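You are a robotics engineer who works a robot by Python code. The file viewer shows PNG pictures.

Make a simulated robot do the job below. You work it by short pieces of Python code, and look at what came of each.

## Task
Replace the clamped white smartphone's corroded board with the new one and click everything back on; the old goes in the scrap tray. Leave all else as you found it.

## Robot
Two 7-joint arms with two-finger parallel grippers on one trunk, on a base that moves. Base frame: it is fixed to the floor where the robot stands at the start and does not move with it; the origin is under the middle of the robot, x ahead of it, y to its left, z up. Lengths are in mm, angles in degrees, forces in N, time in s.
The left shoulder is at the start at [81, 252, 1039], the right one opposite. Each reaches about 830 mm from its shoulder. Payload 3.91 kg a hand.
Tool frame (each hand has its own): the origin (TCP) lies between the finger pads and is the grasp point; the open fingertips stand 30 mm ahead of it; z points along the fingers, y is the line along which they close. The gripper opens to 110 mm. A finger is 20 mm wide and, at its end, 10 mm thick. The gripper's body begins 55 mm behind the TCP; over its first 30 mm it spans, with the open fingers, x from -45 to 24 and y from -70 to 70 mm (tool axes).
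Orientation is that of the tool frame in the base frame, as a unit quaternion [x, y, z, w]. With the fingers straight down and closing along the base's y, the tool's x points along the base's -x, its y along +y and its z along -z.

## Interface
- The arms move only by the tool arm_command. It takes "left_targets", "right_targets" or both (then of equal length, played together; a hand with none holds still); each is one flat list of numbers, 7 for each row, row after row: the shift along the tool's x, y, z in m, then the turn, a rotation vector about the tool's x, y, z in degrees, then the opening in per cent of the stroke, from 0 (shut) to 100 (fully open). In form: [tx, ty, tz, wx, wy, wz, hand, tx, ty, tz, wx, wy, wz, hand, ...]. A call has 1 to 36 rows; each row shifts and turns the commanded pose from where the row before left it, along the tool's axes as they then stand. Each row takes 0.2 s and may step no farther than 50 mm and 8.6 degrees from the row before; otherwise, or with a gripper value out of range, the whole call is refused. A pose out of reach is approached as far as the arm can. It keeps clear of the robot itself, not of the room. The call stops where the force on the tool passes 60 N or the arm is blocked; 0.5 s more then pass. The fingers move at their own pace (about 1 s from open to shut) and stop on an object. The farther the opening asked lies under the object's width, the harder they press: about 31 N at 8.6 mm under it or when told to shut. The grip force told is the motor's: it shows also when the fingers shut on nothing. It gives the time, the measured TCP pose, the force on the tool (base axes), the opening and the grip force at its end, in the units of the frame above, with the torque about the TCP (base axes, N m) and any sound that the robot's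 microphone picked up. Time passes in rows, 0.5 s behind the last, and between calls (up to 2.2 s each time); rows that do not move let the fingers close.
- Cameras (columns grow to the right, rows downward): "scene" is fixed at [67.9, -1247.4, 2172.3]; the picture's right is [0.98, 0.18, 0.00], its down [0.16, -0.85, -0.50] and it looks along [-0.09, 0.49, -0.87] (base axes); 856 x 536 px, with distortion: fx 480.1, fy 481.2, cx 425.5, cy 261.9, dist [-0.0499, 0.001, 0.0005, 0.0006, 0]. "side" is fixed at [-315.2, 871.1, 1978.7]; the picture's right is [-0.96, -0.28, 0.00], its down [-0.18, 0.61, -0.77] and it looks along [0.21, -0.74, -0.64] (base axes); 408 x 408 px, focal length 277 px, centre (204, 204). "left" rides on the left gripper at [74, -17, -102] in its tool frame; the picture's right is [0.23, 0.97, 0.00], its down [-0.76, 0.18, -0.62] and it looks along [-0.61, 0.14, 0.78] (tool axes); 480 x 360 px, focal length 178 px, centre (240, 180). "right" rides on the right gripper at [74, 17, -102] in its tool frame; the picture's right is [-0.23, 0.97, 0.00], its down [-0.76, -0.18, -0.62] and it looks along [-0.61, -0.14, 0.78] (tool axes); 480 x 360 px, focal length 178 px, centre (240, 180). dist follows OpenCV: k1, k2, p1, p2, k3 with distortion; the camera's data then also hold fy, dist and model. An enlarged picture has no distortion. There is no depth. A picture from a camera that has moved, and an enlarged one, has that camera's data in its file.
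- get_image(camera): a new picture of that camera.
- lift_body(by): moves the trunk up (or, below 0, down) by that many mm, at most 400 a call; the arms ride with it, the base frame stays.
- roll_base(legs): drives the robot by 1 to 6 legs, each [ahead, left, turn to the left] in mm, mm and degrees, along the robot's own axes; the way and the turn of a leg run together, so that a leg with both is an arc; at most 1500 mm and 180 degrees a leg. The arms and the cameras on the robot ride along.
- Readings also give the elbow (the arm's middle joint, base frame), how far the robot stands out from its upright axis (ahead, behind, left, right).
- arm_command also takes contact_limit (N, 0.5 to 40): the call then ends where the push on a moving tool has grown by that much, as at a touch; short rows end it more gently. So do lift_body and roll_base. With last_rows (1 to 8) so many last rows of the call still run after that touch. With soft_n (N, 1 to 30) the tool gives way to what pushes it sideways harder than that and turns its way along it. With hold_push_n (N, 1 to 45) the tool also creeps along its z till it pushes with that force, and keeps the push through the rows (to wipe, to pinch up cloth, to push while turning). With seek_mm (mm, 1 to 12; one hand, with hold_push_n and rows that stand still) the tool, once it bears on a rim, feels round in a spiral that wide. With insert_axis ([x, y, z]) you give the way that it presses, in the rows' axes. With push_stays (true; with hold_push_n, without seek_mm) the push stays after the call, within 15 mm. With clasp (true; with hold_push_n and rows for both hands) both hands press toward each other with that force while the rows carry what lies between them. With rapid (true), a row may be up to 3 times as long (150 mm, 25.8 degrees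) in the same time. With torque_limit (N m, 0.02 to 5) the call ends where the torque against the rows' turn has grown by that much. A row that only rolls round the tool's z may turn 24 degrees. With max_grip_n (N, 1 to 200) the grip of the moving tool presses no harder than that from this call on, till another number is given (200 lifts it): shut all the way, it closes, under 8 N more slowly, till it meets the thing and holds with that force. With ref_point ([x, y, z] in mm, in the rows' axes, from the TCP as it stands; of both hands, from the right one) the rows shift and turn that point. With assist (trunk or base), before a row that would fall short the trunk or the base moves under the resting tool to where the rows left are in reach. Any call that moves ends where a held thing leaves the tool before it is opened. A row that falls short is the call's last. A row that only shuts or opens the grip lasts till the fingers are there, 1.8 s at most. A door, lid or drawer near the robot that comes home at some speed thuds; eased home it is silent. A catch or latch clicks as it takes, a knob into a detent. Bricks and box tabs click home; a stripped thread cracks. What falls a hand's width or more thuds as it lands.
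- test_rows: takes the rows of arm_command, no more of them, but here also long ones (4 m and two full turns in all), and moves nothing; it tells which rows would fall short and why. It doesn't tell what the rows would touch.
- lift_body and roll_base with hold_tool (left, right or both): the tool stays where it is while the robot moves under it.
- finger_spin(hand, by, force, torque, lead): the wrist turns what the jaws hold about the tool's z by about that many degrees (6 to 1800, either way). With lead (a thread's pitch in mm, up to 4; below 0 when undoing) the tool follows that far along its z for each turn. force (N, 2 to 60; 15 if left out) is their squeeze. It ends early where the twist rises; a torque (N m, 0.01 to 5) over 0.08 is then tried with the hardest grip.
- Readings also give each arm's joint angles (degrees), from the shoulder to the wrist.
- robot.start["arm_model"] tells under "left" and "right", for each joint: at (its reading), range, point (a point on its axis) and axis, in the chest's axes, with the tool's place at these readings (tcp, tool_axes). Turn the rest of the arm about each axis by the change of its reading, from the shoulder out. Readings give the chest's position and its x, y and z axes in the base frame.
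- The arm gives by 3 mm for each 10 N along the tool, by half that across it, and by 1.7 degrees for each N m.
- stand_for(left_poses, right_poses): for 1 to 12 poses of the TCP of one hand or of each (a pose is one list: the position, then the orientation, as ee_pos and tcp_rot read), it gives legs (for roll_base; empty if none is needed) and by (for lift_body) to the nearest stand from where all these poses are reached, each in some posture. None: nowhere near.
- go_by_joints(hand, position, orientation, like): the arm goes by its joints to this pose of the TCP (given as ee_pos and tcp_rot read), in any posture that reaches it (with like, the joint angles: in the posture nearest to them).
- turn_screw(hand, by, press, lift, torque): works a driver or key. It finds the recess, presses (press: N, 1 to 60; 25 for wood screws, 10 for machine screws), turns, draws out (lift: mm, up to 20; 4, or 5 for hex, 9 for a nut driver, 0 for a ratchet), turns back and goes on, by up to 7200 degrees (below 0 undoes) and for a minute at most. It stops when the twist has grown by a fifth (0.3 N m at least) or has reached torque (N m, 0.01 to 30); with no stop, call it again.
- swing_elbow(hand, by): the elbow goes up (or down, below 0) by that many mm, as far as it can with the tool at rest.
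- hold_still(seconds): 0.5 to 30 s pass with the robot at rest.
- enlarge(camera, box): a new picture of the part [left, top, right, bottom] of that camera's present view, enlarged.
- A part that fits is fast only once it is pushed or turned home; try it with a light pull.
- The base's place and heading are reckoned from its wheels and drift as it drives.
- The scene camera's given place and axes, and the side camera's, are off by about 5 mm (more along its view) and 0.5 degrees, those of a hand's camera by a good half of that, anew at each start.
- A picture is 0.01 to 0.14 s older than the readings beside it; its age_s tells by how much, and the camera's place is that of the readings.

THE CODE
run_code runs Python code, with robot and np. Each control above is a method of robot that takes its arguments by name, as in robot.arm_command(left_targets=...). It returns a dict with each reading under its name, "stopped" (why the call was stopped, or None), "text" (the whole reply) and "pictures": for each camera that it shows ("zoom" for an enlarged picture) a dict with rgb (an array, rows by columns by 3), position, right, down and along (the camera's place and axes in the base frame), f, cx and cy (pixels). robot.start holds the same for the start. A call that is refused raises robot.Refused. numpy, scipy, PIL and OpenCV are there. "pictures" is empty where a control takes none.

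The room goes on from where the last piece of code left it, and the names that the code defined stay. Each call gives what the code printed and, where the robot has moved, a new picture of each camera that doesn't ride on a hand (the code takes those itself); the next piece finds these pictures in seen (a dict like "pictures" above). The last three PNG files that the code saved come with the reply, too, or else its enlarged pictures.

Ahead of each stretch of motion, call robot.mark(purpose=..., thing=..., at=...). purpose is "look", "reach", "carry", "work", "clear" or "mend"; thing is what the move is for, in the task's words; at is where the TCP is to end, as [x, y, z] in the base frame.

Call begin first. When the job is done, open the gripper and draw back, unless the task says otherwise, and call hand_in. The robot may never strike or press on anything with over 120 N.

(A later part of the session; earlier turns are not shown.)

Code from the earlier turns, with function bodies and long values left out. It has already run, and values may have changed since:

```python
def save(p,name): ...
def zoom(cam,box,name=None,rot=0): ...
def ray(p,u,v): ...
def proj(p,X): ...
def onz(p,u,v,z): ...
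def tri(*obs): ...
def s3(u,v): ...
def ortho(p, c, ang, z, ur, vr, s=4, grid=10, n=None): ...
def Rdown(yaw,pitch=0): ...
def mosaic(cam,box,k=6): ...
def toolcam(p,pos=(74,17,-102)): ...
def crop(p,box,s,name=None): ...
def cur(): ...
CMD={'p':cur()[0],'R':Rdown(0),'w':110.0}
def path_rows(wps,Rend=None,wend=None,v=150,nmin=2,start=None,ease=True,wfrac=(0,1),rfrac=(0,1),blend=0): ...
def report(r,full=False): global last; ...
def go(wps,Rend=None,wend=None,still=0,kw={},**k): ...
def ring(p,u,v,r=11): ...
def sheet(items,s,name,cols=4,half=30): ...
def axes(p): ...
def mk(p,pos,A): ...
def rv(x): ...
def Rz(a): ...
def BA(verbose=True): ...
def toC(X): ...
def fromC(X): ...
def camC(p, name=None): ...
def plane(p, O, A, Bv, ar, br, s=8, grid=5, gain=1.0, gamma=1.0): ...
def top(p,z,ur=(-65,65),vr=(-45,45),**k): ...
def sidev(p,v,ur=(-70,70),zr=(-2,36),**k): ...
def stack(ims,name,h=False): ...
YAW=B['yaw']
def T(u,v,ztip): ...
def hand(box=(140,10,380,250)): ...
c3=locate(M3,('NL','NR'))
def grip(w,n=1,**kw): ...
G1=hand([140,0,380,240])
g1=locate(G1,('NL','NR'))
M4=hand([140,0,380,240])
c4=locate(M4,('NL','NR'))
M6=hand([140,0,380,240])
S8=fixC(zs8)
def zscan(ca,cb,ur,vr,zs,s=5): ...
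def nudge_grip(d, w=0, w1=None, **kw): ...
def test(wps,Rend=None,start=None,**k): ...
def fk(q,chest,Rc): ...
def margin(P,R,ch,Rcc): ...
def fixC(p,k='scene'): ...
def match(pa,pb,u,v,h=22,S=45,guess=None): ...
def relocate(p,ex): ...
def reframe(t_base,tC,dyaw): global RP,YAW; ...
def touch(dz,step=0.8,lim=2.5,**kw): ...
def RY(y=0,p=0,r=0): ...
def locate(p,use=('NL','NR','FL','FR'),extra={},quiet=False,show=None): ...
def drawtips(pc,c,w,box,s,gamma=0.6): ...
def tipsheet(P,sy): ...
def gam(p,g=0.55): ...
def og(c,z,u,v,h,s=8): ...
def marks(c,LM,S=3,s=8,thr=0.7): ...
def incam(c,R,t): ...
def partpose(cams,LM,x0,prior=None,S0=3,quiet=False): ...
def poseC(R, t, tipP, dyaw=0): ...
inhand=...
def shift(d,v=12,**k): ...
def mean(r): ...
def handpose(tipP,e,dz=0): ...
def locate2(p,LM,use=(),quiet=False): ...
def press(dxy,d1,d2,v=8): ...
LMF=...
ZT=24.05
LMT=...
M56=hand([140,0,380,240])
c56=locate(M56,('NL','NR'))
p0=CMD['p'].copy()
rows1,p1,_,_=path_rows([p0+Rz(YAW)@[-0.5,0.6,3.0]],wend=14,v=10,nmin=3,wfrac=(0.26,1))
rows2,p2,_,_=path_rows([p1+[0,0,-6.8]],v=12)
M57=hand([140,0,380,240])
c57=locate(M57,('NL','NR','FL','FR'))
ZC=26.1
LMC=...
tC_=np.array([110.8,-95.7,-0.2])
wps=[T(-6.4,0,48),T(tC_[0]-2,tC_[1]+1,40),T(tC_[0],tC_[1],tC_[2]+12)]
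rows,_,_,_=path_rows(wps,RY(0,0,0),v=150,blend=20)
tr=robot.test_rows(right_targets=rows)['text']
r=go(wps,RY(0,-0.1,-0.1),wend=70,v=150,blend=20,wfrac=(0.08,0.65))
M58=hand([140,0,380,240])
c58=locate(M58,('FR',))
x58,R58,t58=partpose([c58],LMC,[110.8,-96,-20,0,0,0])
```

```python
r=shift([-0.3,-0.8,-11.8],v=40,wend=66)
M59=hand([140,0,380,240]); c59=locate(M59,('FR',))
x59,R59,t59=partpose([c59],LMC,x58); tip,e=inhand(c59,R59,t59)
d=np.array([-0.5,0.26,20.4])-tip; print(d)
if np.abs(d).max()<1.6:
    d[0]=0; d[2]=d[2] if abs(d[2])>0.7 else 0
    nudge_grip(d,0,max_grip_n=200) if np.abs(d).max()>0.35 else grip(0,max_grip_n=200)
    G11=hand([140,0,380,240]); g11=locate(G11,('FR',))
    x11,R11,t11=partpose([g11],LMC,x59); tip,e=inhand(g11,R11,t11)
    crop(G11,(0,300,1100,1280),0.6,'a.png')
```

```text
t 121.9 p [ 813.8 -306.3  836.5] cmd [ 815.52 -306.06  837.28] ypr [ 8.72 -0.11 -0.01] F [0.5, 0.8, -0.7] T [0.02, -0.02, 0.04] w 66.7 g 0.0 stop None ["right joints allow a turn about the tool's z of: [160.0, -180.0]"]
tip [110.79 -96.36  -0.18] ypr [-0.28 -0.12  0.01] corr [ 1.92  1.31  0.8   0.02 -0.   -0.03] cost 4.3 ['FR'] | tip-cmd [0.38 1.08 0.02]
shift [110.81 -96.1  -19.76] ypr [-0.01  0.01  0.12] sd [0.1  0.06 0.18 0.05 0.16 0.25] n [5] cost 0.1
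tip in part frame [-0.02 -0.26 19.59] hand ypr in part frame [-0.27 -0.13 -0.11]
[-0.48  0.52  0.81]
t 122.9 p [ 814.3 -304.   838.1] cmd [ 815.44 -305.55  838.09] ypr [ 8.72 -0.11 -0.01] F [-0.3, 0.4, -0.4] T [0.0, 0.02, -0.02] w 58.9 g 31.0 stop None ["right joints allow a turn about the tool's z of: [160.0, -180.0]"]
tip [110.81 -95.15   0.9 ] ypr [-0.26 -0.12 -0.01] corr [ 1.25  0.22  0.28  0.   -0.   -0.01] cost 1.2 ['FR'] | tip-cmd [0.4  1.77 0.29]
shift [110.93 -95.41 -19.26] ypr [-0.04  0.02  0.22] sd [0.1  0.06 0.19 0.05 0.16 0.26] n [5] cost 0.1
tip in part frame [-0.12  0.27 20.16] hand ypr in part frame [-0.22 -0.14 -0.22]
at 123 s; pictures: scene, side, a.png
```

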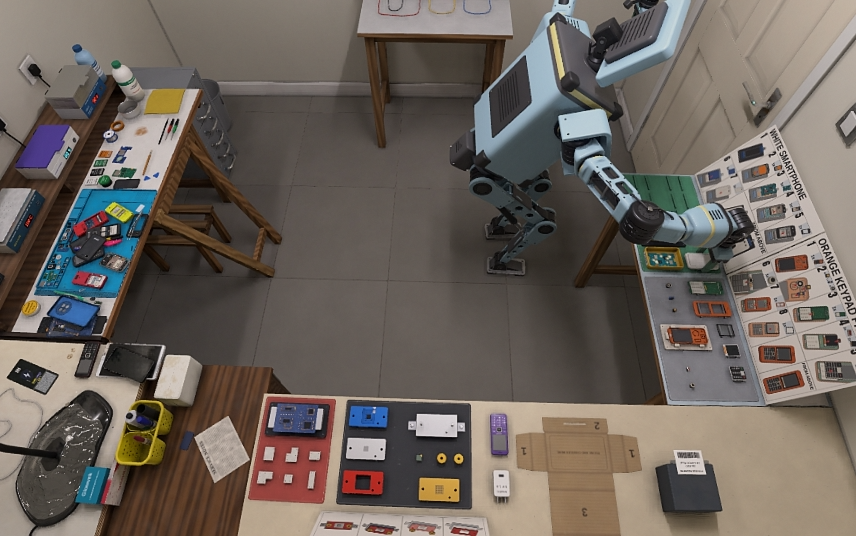

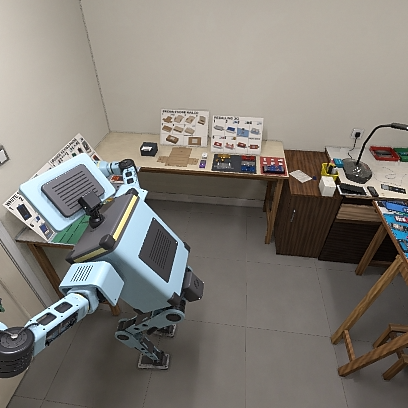

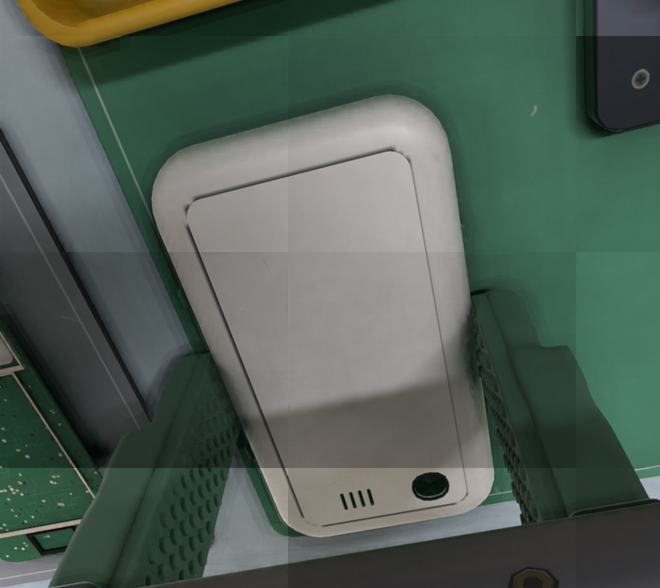

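```python
tipC,eC=tip.copy(),e.copy()
OFF=np.array([0,-0.9,0.0])
robot.mark(purpose='carry',thing='back cover',at=handpose(tipC,eC)[0].tolist())
p0=CMD['p'].copy()
r=go([p0+[0,0,42],T(72,-62,46)],RY(*(eC+[0.05,-0.05,-0.1])),v=140,blend=20)
M60=hand([140,0,460,180]); c60=locate(M60,('FR','FL'))
x60,_,_=partpose([c60],LMT,[0,0.3,0,0,0,0])
partpose([c60],LMF,[0,0,0,0,0,0])
crop(M60,(400,0,1900,1080),0.8,'a.png')
```

```text
t 124.3 p [ 771.9 -277.2  884. ] cmd [ 772.11 -277.98  883.48] ypr [ 8.72 -0.11 -0.12] F [0.6, -0.2, -0.3] T [0.03, 0.0, -0.02] w 58.9 g 31.0 stop None ["right joints allow a turn about the tool's z of: [150.0, -190.0]"]
tip [ 72.68 -55.53  50.99] ypr [-1.41 -0.11  0.45] corr [-0.15  6.38  4.47  0.57  0.08 -1.16] cost 190.2 ['FR', 'FL'] | tip-cmd [0.72 7.53 4.99]
Traceback (most recent call last):
  File "code92", line 8, in <module>
    x60,_,_=partpose([c60],LMT,[0,0.3,0,0,0,0])
            ~~~~~~~~^^^^^^^^^^^^^^^^^^^^^^^^^^^
  File "code60", line 20, in partpose
    s=least_squares(res,x,loss='soft_l1'); x=s.x
  File "code60", line 19, in res
    return np.concatenate(o)
           ~~~~~~~~~~~~~~^^^
ValueError: need at least one array to concatenate
at 124 s; pictures: scene, side, 1113_zoom.png, 1114_zoom.png, 1115_zoom.png
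```

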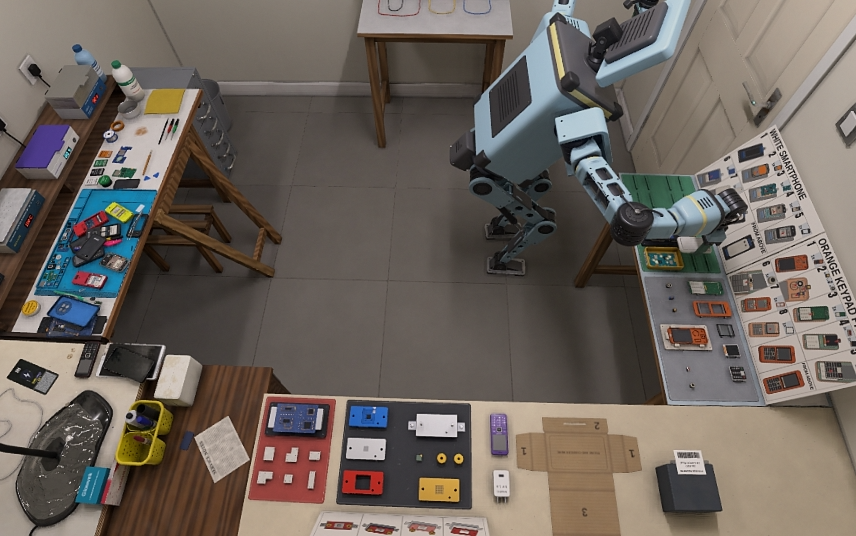

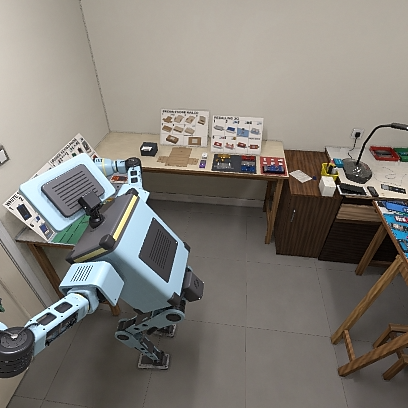

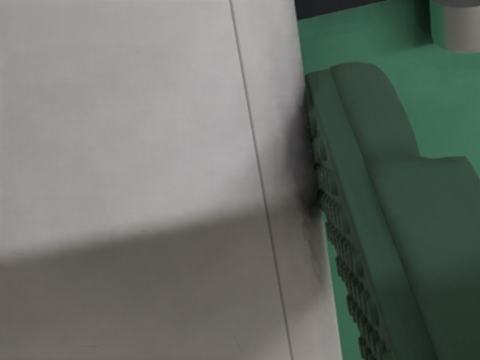

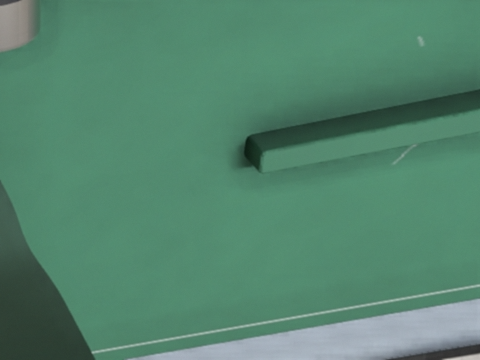

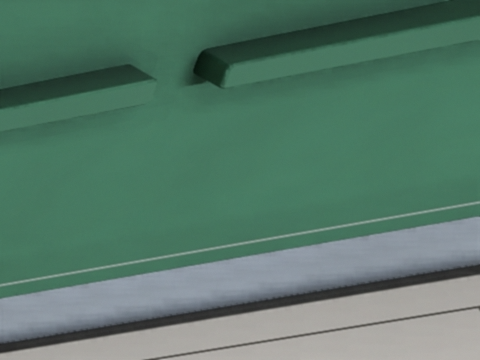

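```python
crop(M60,(400,0,1900,1080),0.8,'a.png')
c60=locate2(M60,LMF,('FL',))
print({k:onz(c60,*v[1],ZT)-v[0] for k,v in marks(c60,LMT).items()})
```

```text
tip [ 74.38 -55.54  49.78] ypr [-0.29 -0.14  0.02] corr [ 1.49  6.85  3.26  0.14 -0.01 -0.05] cost 43.1 ['FL'] | tip-cmd [2.43 7.52 3.77]
  res {}
{}
at 124 s; pictures: a.png
```

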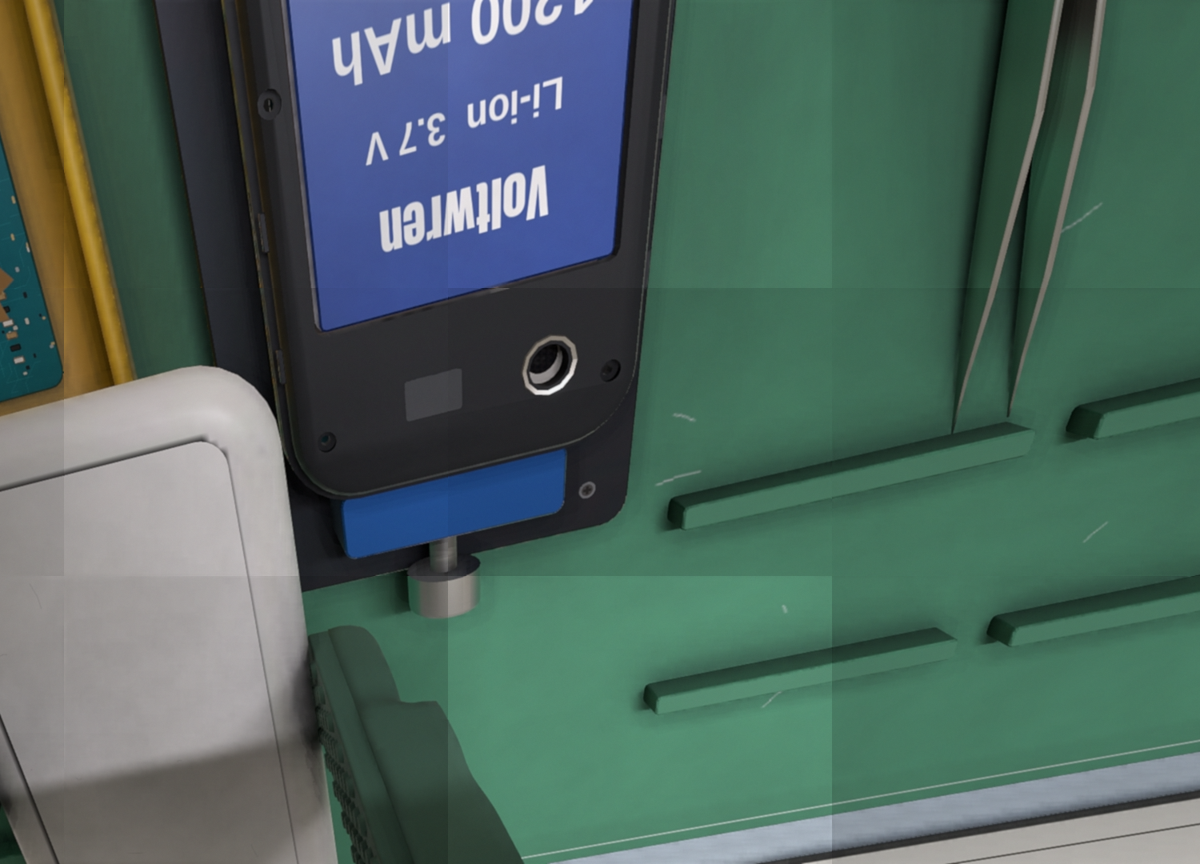

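```python
c60=locate2(M60,LMF,())
print({k:onz(c60,*v[1],ZT)-v[0] for k,v in marks(c60,LMT).items()})
pH,RH=handpose(tipC,eC+[0.05,-0.05,-0.1],8.5)
r=go([pH+Rz(YAW)@[2,-2,14],pH],RH,v=120,blend=14)
M61=hand([140,0,380,240]); c61=locate(M61,('NL','NR'))
x61,R61,t61=partpose([c61],LMC,[0,0,8.5,0,0,0]); inhand(c61,R61,t61)
crop(M61,(0,100,1100,1280),0.6,'a.png')
```

```text
tip [ 72.92 -61.35  45.77] ypr [-0.27 -0.12 -0.13] corr [ 0.94  0.97 -0.75 -0.01 -0.01 -0.03] cost 2.0 ['hFL', 'spk'] | tip-cmd [ 0.96  1.71 -0.23]
  res {'hFL': 0.2, 'spk': 0.2}
{'t2': array([0.49, 0.1 , 0.  ]), 't3': array([ 0.29, -0.04,  0.  ]), 't4': array([0.29, 0.06, 0.  ]), 't6': array([ 0.33, -0.  ,  0.  ])}
t 126.1 p [ 690.6 -227.1  866.6] cmd [ 691.05 -227.55  866.14] ypr [ 8.72 -0.11 -0.12] F [0.0, -0.1, 0.6] T [-0.01, -0.01, 0.01] w 58.9 g 31.2 stop None ["right joints allow a turn about the tool's z of: [130.0, -200.0]"]
tip [-0.69  0.18 29.21] ypr [-0.2  -0.1  -0.12] corr [-0.04  0.17  0.09 -0.    0.    0.05] cost 0.2 ['NL', 'NR'] | tip-cmd [-0.43  0.79  0.55]
shift [-0.57 -0.1   9.01] ypr [0.04 0.03 0.07] sd [0.1  0.06 0.19 0.05 0.16 0.26] n [5] cost 0.1
tip in part frame [-0.12  0.28 20.19] hand ypr in part frame [-0.23 -0.13 -0.19]
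at 126 s; pictures: scene, side, a.png
```

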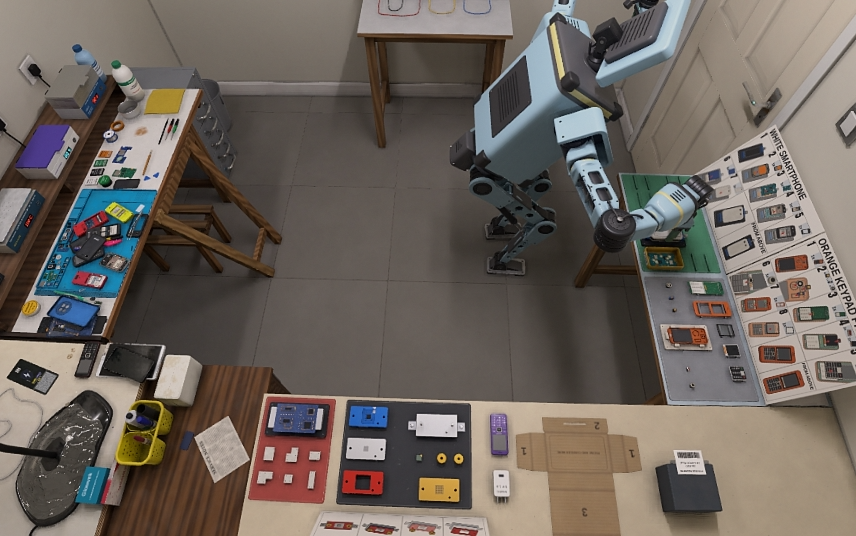

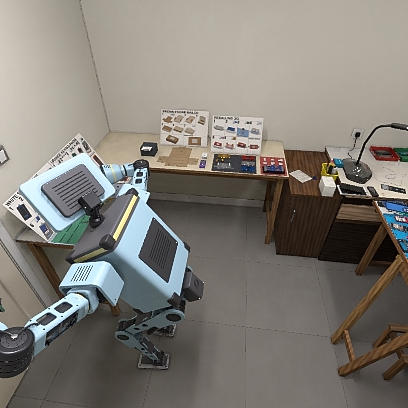

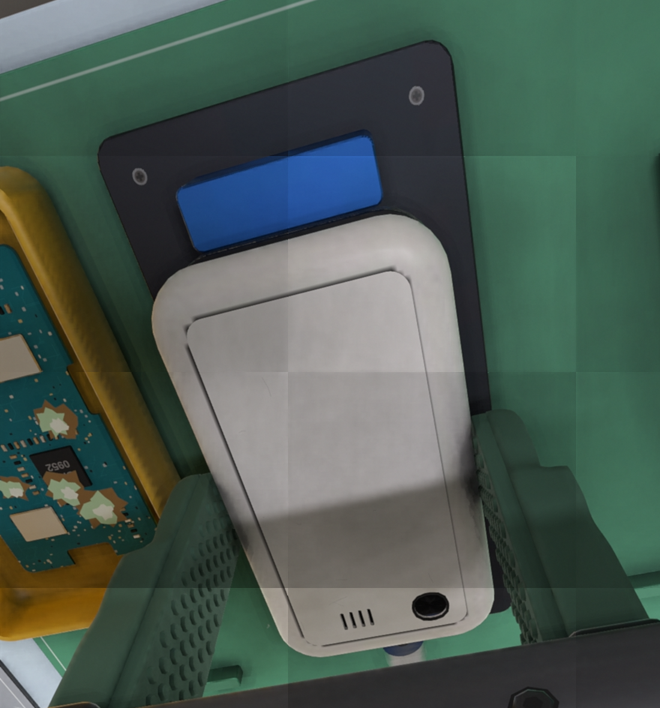

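```python
a=CMD['p']+Rz(YAW)@np.array([0.4,0.05,-1.8])
r=go([a,a+[0,0,-4.2]],v=14)
M62=hand([140,0,380,240]); c62=locate(M62,('NL','NR'))
x62,R62,t62=partpose([c62],LMC,[0,0,3,0,0,0])
crop(M62,(0,100,1100,1280),0.4,'a.png')
```

```text
t 127.4 p [ 692.  -227.6  860.1] cmd [ 691.44 -227.44  860.14] ypr [ 8.72 -0.11 -0.12] F [-0.7, -0.8, 0.2] T [-0.03, 0.03, -0.02] w 58.9 g 30.3 stop None ["right joints allow a turn about the tool's z of: [130.0, -200.0]"]
tip [ 0.72  0.7  22.84] ypr [-0.22 -0.1  -0.11] corr [-0.13  1.4   0.22  0.01  0.    0.03] cost 1.5 ['NL', 'NR'] | tip-cmd [0.58 1.27 0.18]
shift [0.83 0.43 2.66] ypr [0.02 0.05 0.1 ] sd [0.1  0.06 0.19 0.05 0.16 0.26] n [5] cost 0.1
at 127 s; pictures: scene, side, a.png
```

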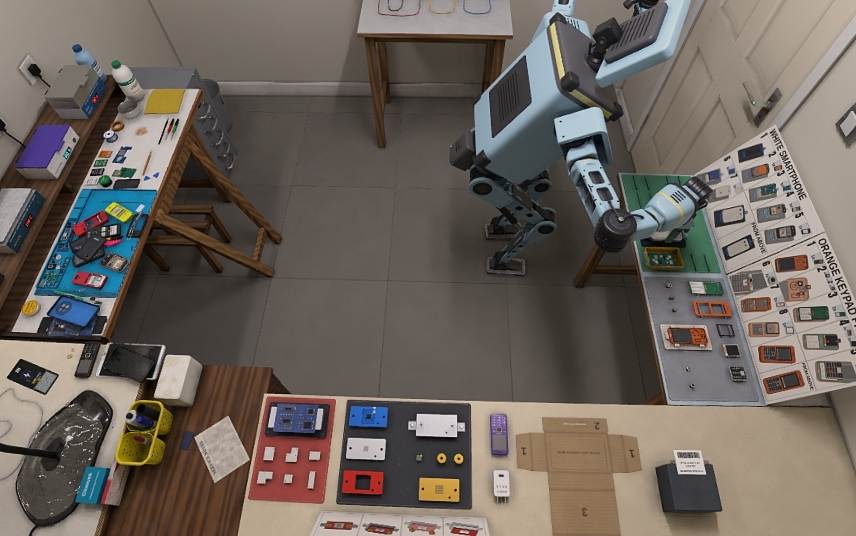

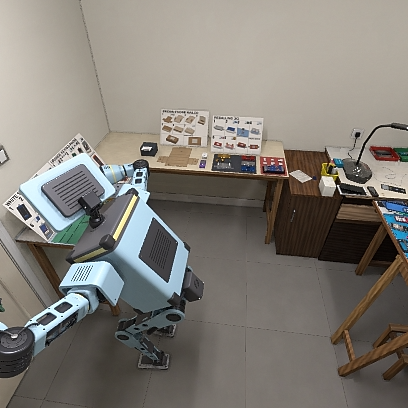

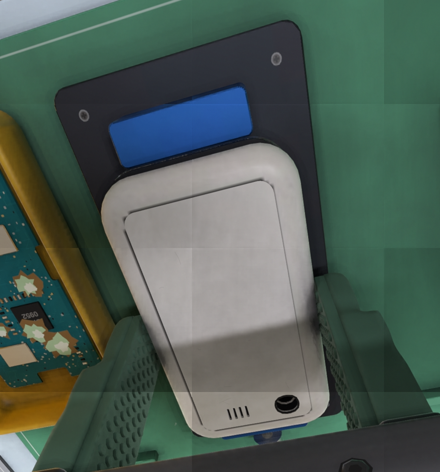

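```python
robot.mark(purpose='work',thing='back cover: press home',at=(CMD['p']+[0,0,-2.7]).tolist())
r=press((-0.65,-0.35),0.8,5.6)
M63=hand([140,0,380,240]); c63=locate(M63,('NL','NR'))
x63,R63,t63=partpose([c63],LMC,[0,0,0,0,0,0]); inhand(c63,R63,t63)
crop(M63,(0,100,1100,1280),0.6,'a.png')
```

```text
t 129.3 p [ 690.9 -226.9  857.3] cmd [ 690.85 -227.88  853.74] ypr [ 8.72 -0.22 -0.13] F [-1.0, -1.4, 6.6] T [-0.04, 0.03, 0.03] w 58.9 g 30.8 stop None ["right joints allow a turn about the tool's z of: [130.0, -200.0]", 'heard: snap']
['right_mean force: [-0.05, -0.83, 6.78]']
tip [-0.13  0.24 20.09] ypr [-0.2  -0.22 -0.13] corr [ 0.14  0.12  0.27 -0.    0.    0.05] cost 0.3 ['NL', 'NR'] | tip-cmd [0.38 1.15 3.83]
shift [-0.02 -0.03 -0.07] ypr [ 0.03 -0.05  0.08] sd [0.1  0.06 0.19 0.05 0.16 0.25] n [5] cost 0.0
tip in part frame [-0.11  0.27 20.15] hand ypr in part frame [-0.22 -0.17 -0.21]
at 129 s; pictures: scene, side, a.png
```

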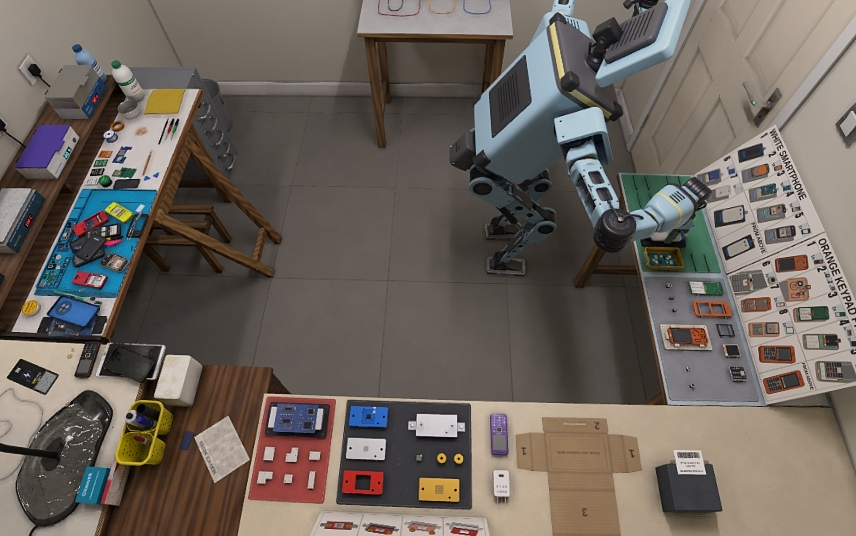

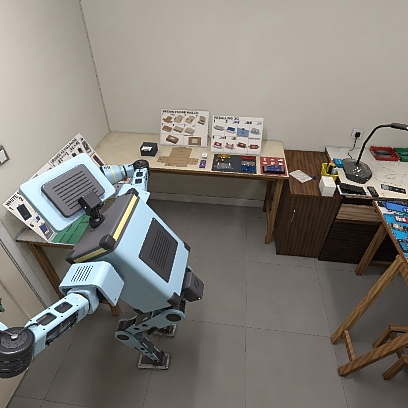

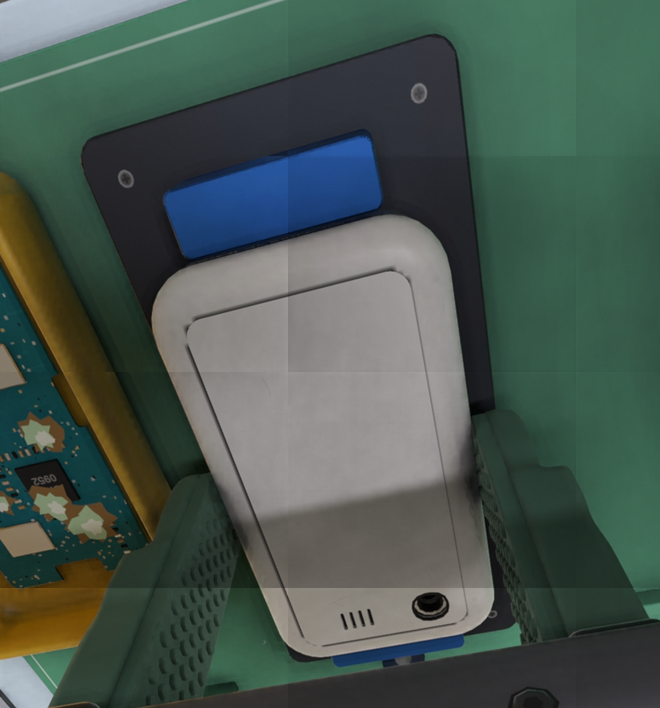

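```python
robot.mark(purpose='work',thing='back cover: light pull to check',at=(CMD['p']+[0,0,4.4]).tolist())
r=shift([0,0,4.5],v=12,still=2); mean(r)
M64=hand([140,0,380,240]); c64=locate(M64,('NL','NR'))
x64,R64,t64=partpose([c64],LMC,[0,0,0,0,0,0])
crop(M64,(0,100,1100,1280),0.4,'a.png')
```

```text
t 130.4 p [ 690.9 -227.   857.4] cmd [ 690.85 -227.88  858.24] ypr [ 8.72 -0.11 -0.12] F [0.5, -0.2, 0.3] T [-0.03, -0.06, 0.0] w 58.9 g 30.8 stop None ["right joints allow a turn about the tool's z of: [130.0, -200.0]"]
['right_mean force: [0.38, 0.18, 0.11]']
tip [-0.11  0.25 20.09] ypr [-0.18 -0.11 -0.12] corr [ 0.22  0.23  0.17 -0.   -0.    0.07] cost 0.4 ['NL', 'NR'] | tip-cmd [ 0.39  1.17 -0.67]
shift [-0.   -0.01 -0.08] ypr [0.05 0.05 0.1 ] sd [0.1  0.06 0.19 0.05 0.16 0.25] n [5] cost 0.0
at 130 s; pictures: scene, side, a.png
```

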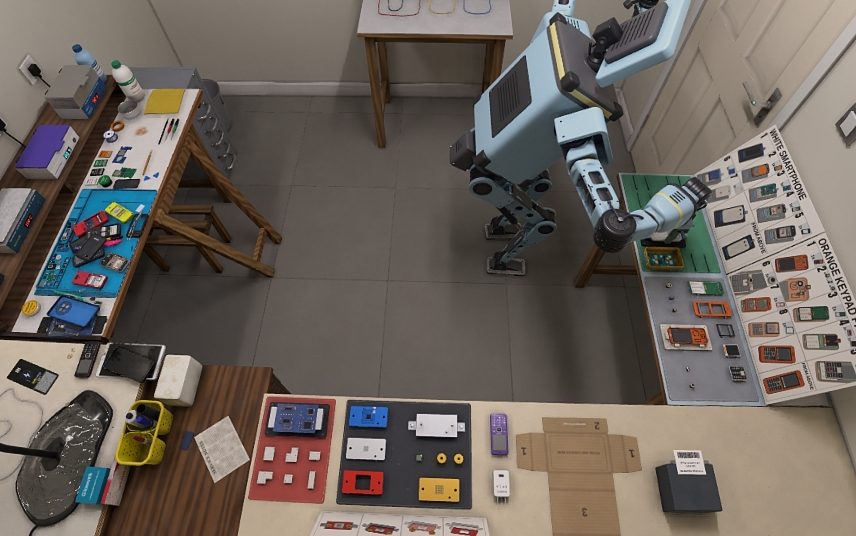

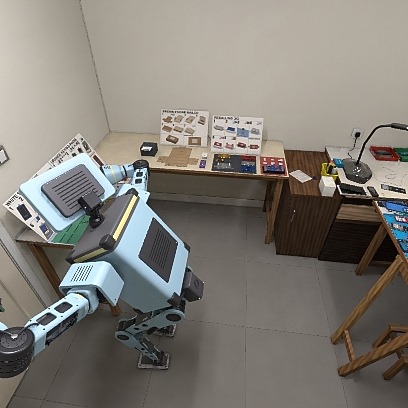

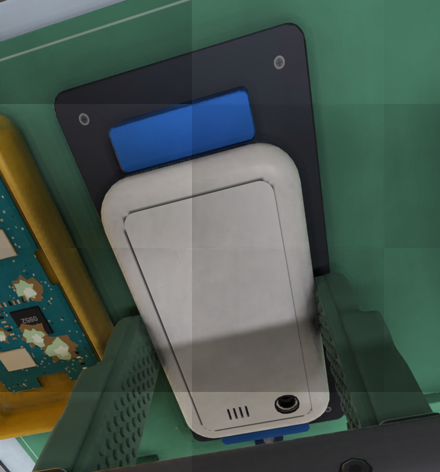

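```python
r=shift([0,0,1.0],v=10,still=2); mean(r)
M65=hand([140,0,380,240]); c65=locate(M65,('NL','NR'))
x65,_,_=partpose([c65],LMC,[0,0,0,0,0,0])
Fz=r['right_mean force'][2]
if Fz<-1.0 and abs(x65[2])<0.3 and 'pop' not in r['text']:
    robot.mark(purpose='clear',thing='white smartphone',at=T(-70,-5,170).tolist())
    nudge_grip([0,0,-0.6],72,w1=0)
    wps=[T(0,0,80),T(-70,-5,170)]
    rows,_,_,_=path_rows(wps,v=180,blend=40); tr=robot.test_rows(right_targets=rows)['text']; print(tr)
    if tr.startswith('every'):
        r=go(wps,wend=110,v=180,blend=40,wfrac=(0.15,0.9))
        M66=hand([140,70,380,190]); save(M66,'a.png'); c66=locate(M66)
        partpose([c66],LMC,[0,0,0,0,0,0])
        zoom('scene',[615,165,735,280],'b.png'); zoom('scene',[635,270,765,410],'c.png')
```

```text
t 131.3 p [ 690.9 -227.   857.5] cmd [ 690.85 -227.88  859.24] ypr [ 8.72 -0.11 -0.12] F [0.0, 0.7, -5.1] T [-0.01, -0.02, -0.02] w 58.9 g 30.9 stop None ["right joints allow a turn about the tool's z of: [130.0, -200.0]"]
['right_mean force: [-0.24, 0.47, -5.28]']
tip [-0.12  0.26 20.17] ypr [-0.16 -0.11 -0.12] corr [ 0.21  0.24  0.15 -0.   -0.    0.08] cost 0.6 ['NL', 'NR'] | tip-cmd [ 0.39  1.18 -1.59]
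shift [-0.01  0.   -0.01] ypr [0.07 0.05 0.09] sd [0.1  0.06 0.19 0.05 0.16 0.25] n [5] cost 0.0
t 132.0 p [ 691.1 -227.7  859.6] cmd [ 690.85 -227.88  858.64] ypr [ 8.72 -0.23 -0.02] F [-0.3, -0.3, 0.4] T [0.0, -0.01, -0.05] w 72.1 g 0.0 stop None ["right joints allow a turn about the tool's z of: [130.0, -200.0]"]
every row is in reach
t 136.8 p [ 621.6 -243.4 1008.8] cmd [ 622.97 -243.8  1007.48] ypr [ 8.72 -0.33 -0.14] F [0.2, 0.0, -0.5] T [-0.02, 0.01, 0.01] w 107.8 g 0.1 stop None ["right joints allow a turn about the tool's z of: [160.0, -210.0]"]
tip [-70.54  -4.53 171.94] ypr [-0.15 -0.36 -0.12] corr [ 0.56  0.92  0.62  0.03 -0.02  0.09] cost 1.9 ['NL', 'NR', 'FL'] | tip-cmd [-0.5   1.53  1.94]
shift [-0.06  0.03  0.05] ypr [ 0.06 -0.13 -0.04] sd [0.55 0.13 1.03 0.11 0.47 0.56] n [5] cost 0.2
at 137 s; pictures: scene, side, a.png, b.png, c.png
```

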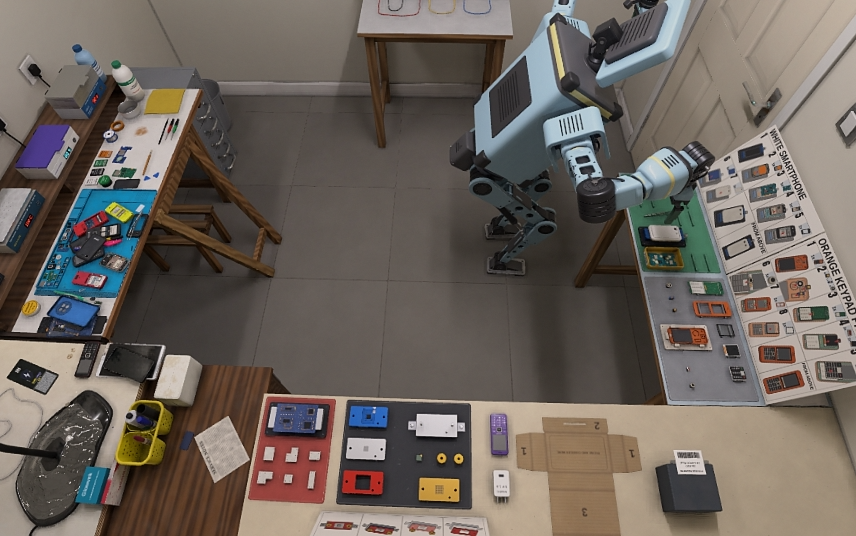

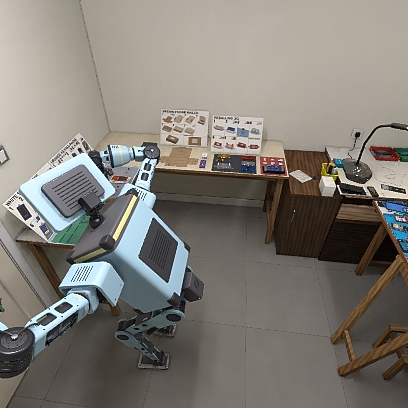

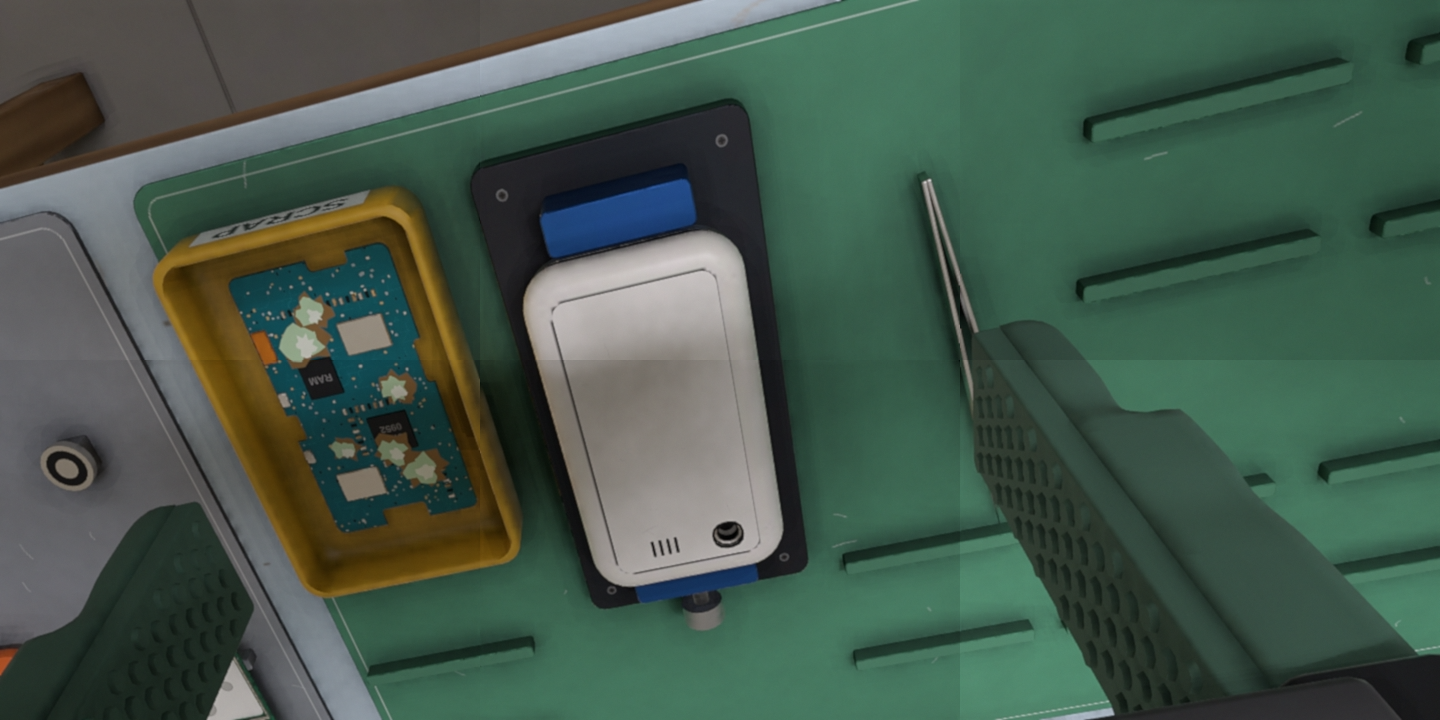

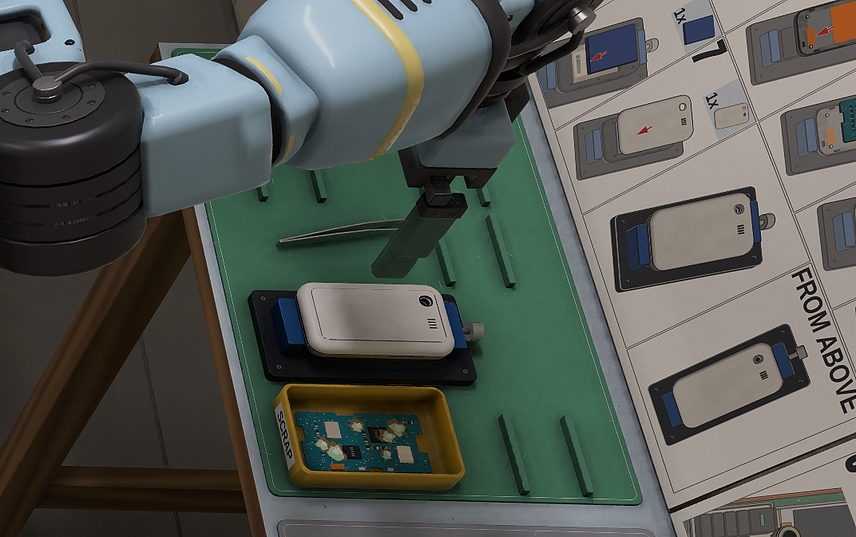

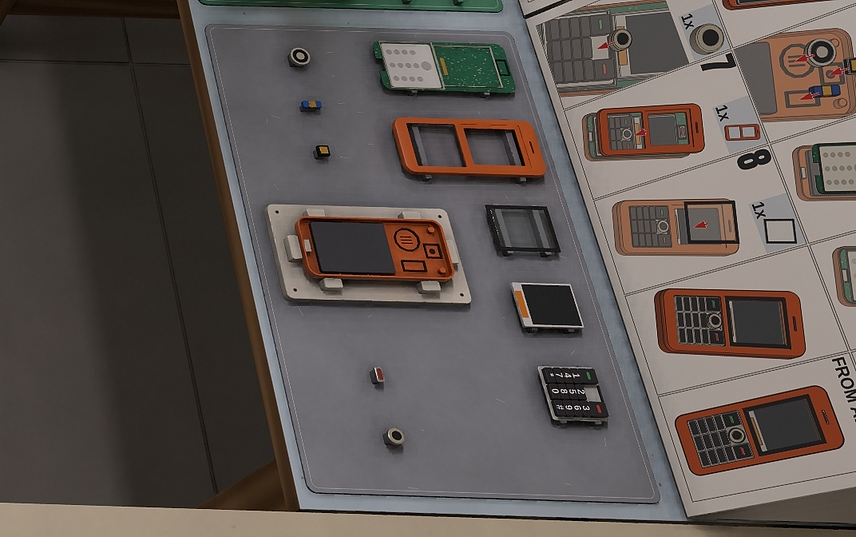

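Request:
hand_in()

```text
Handed in.
```

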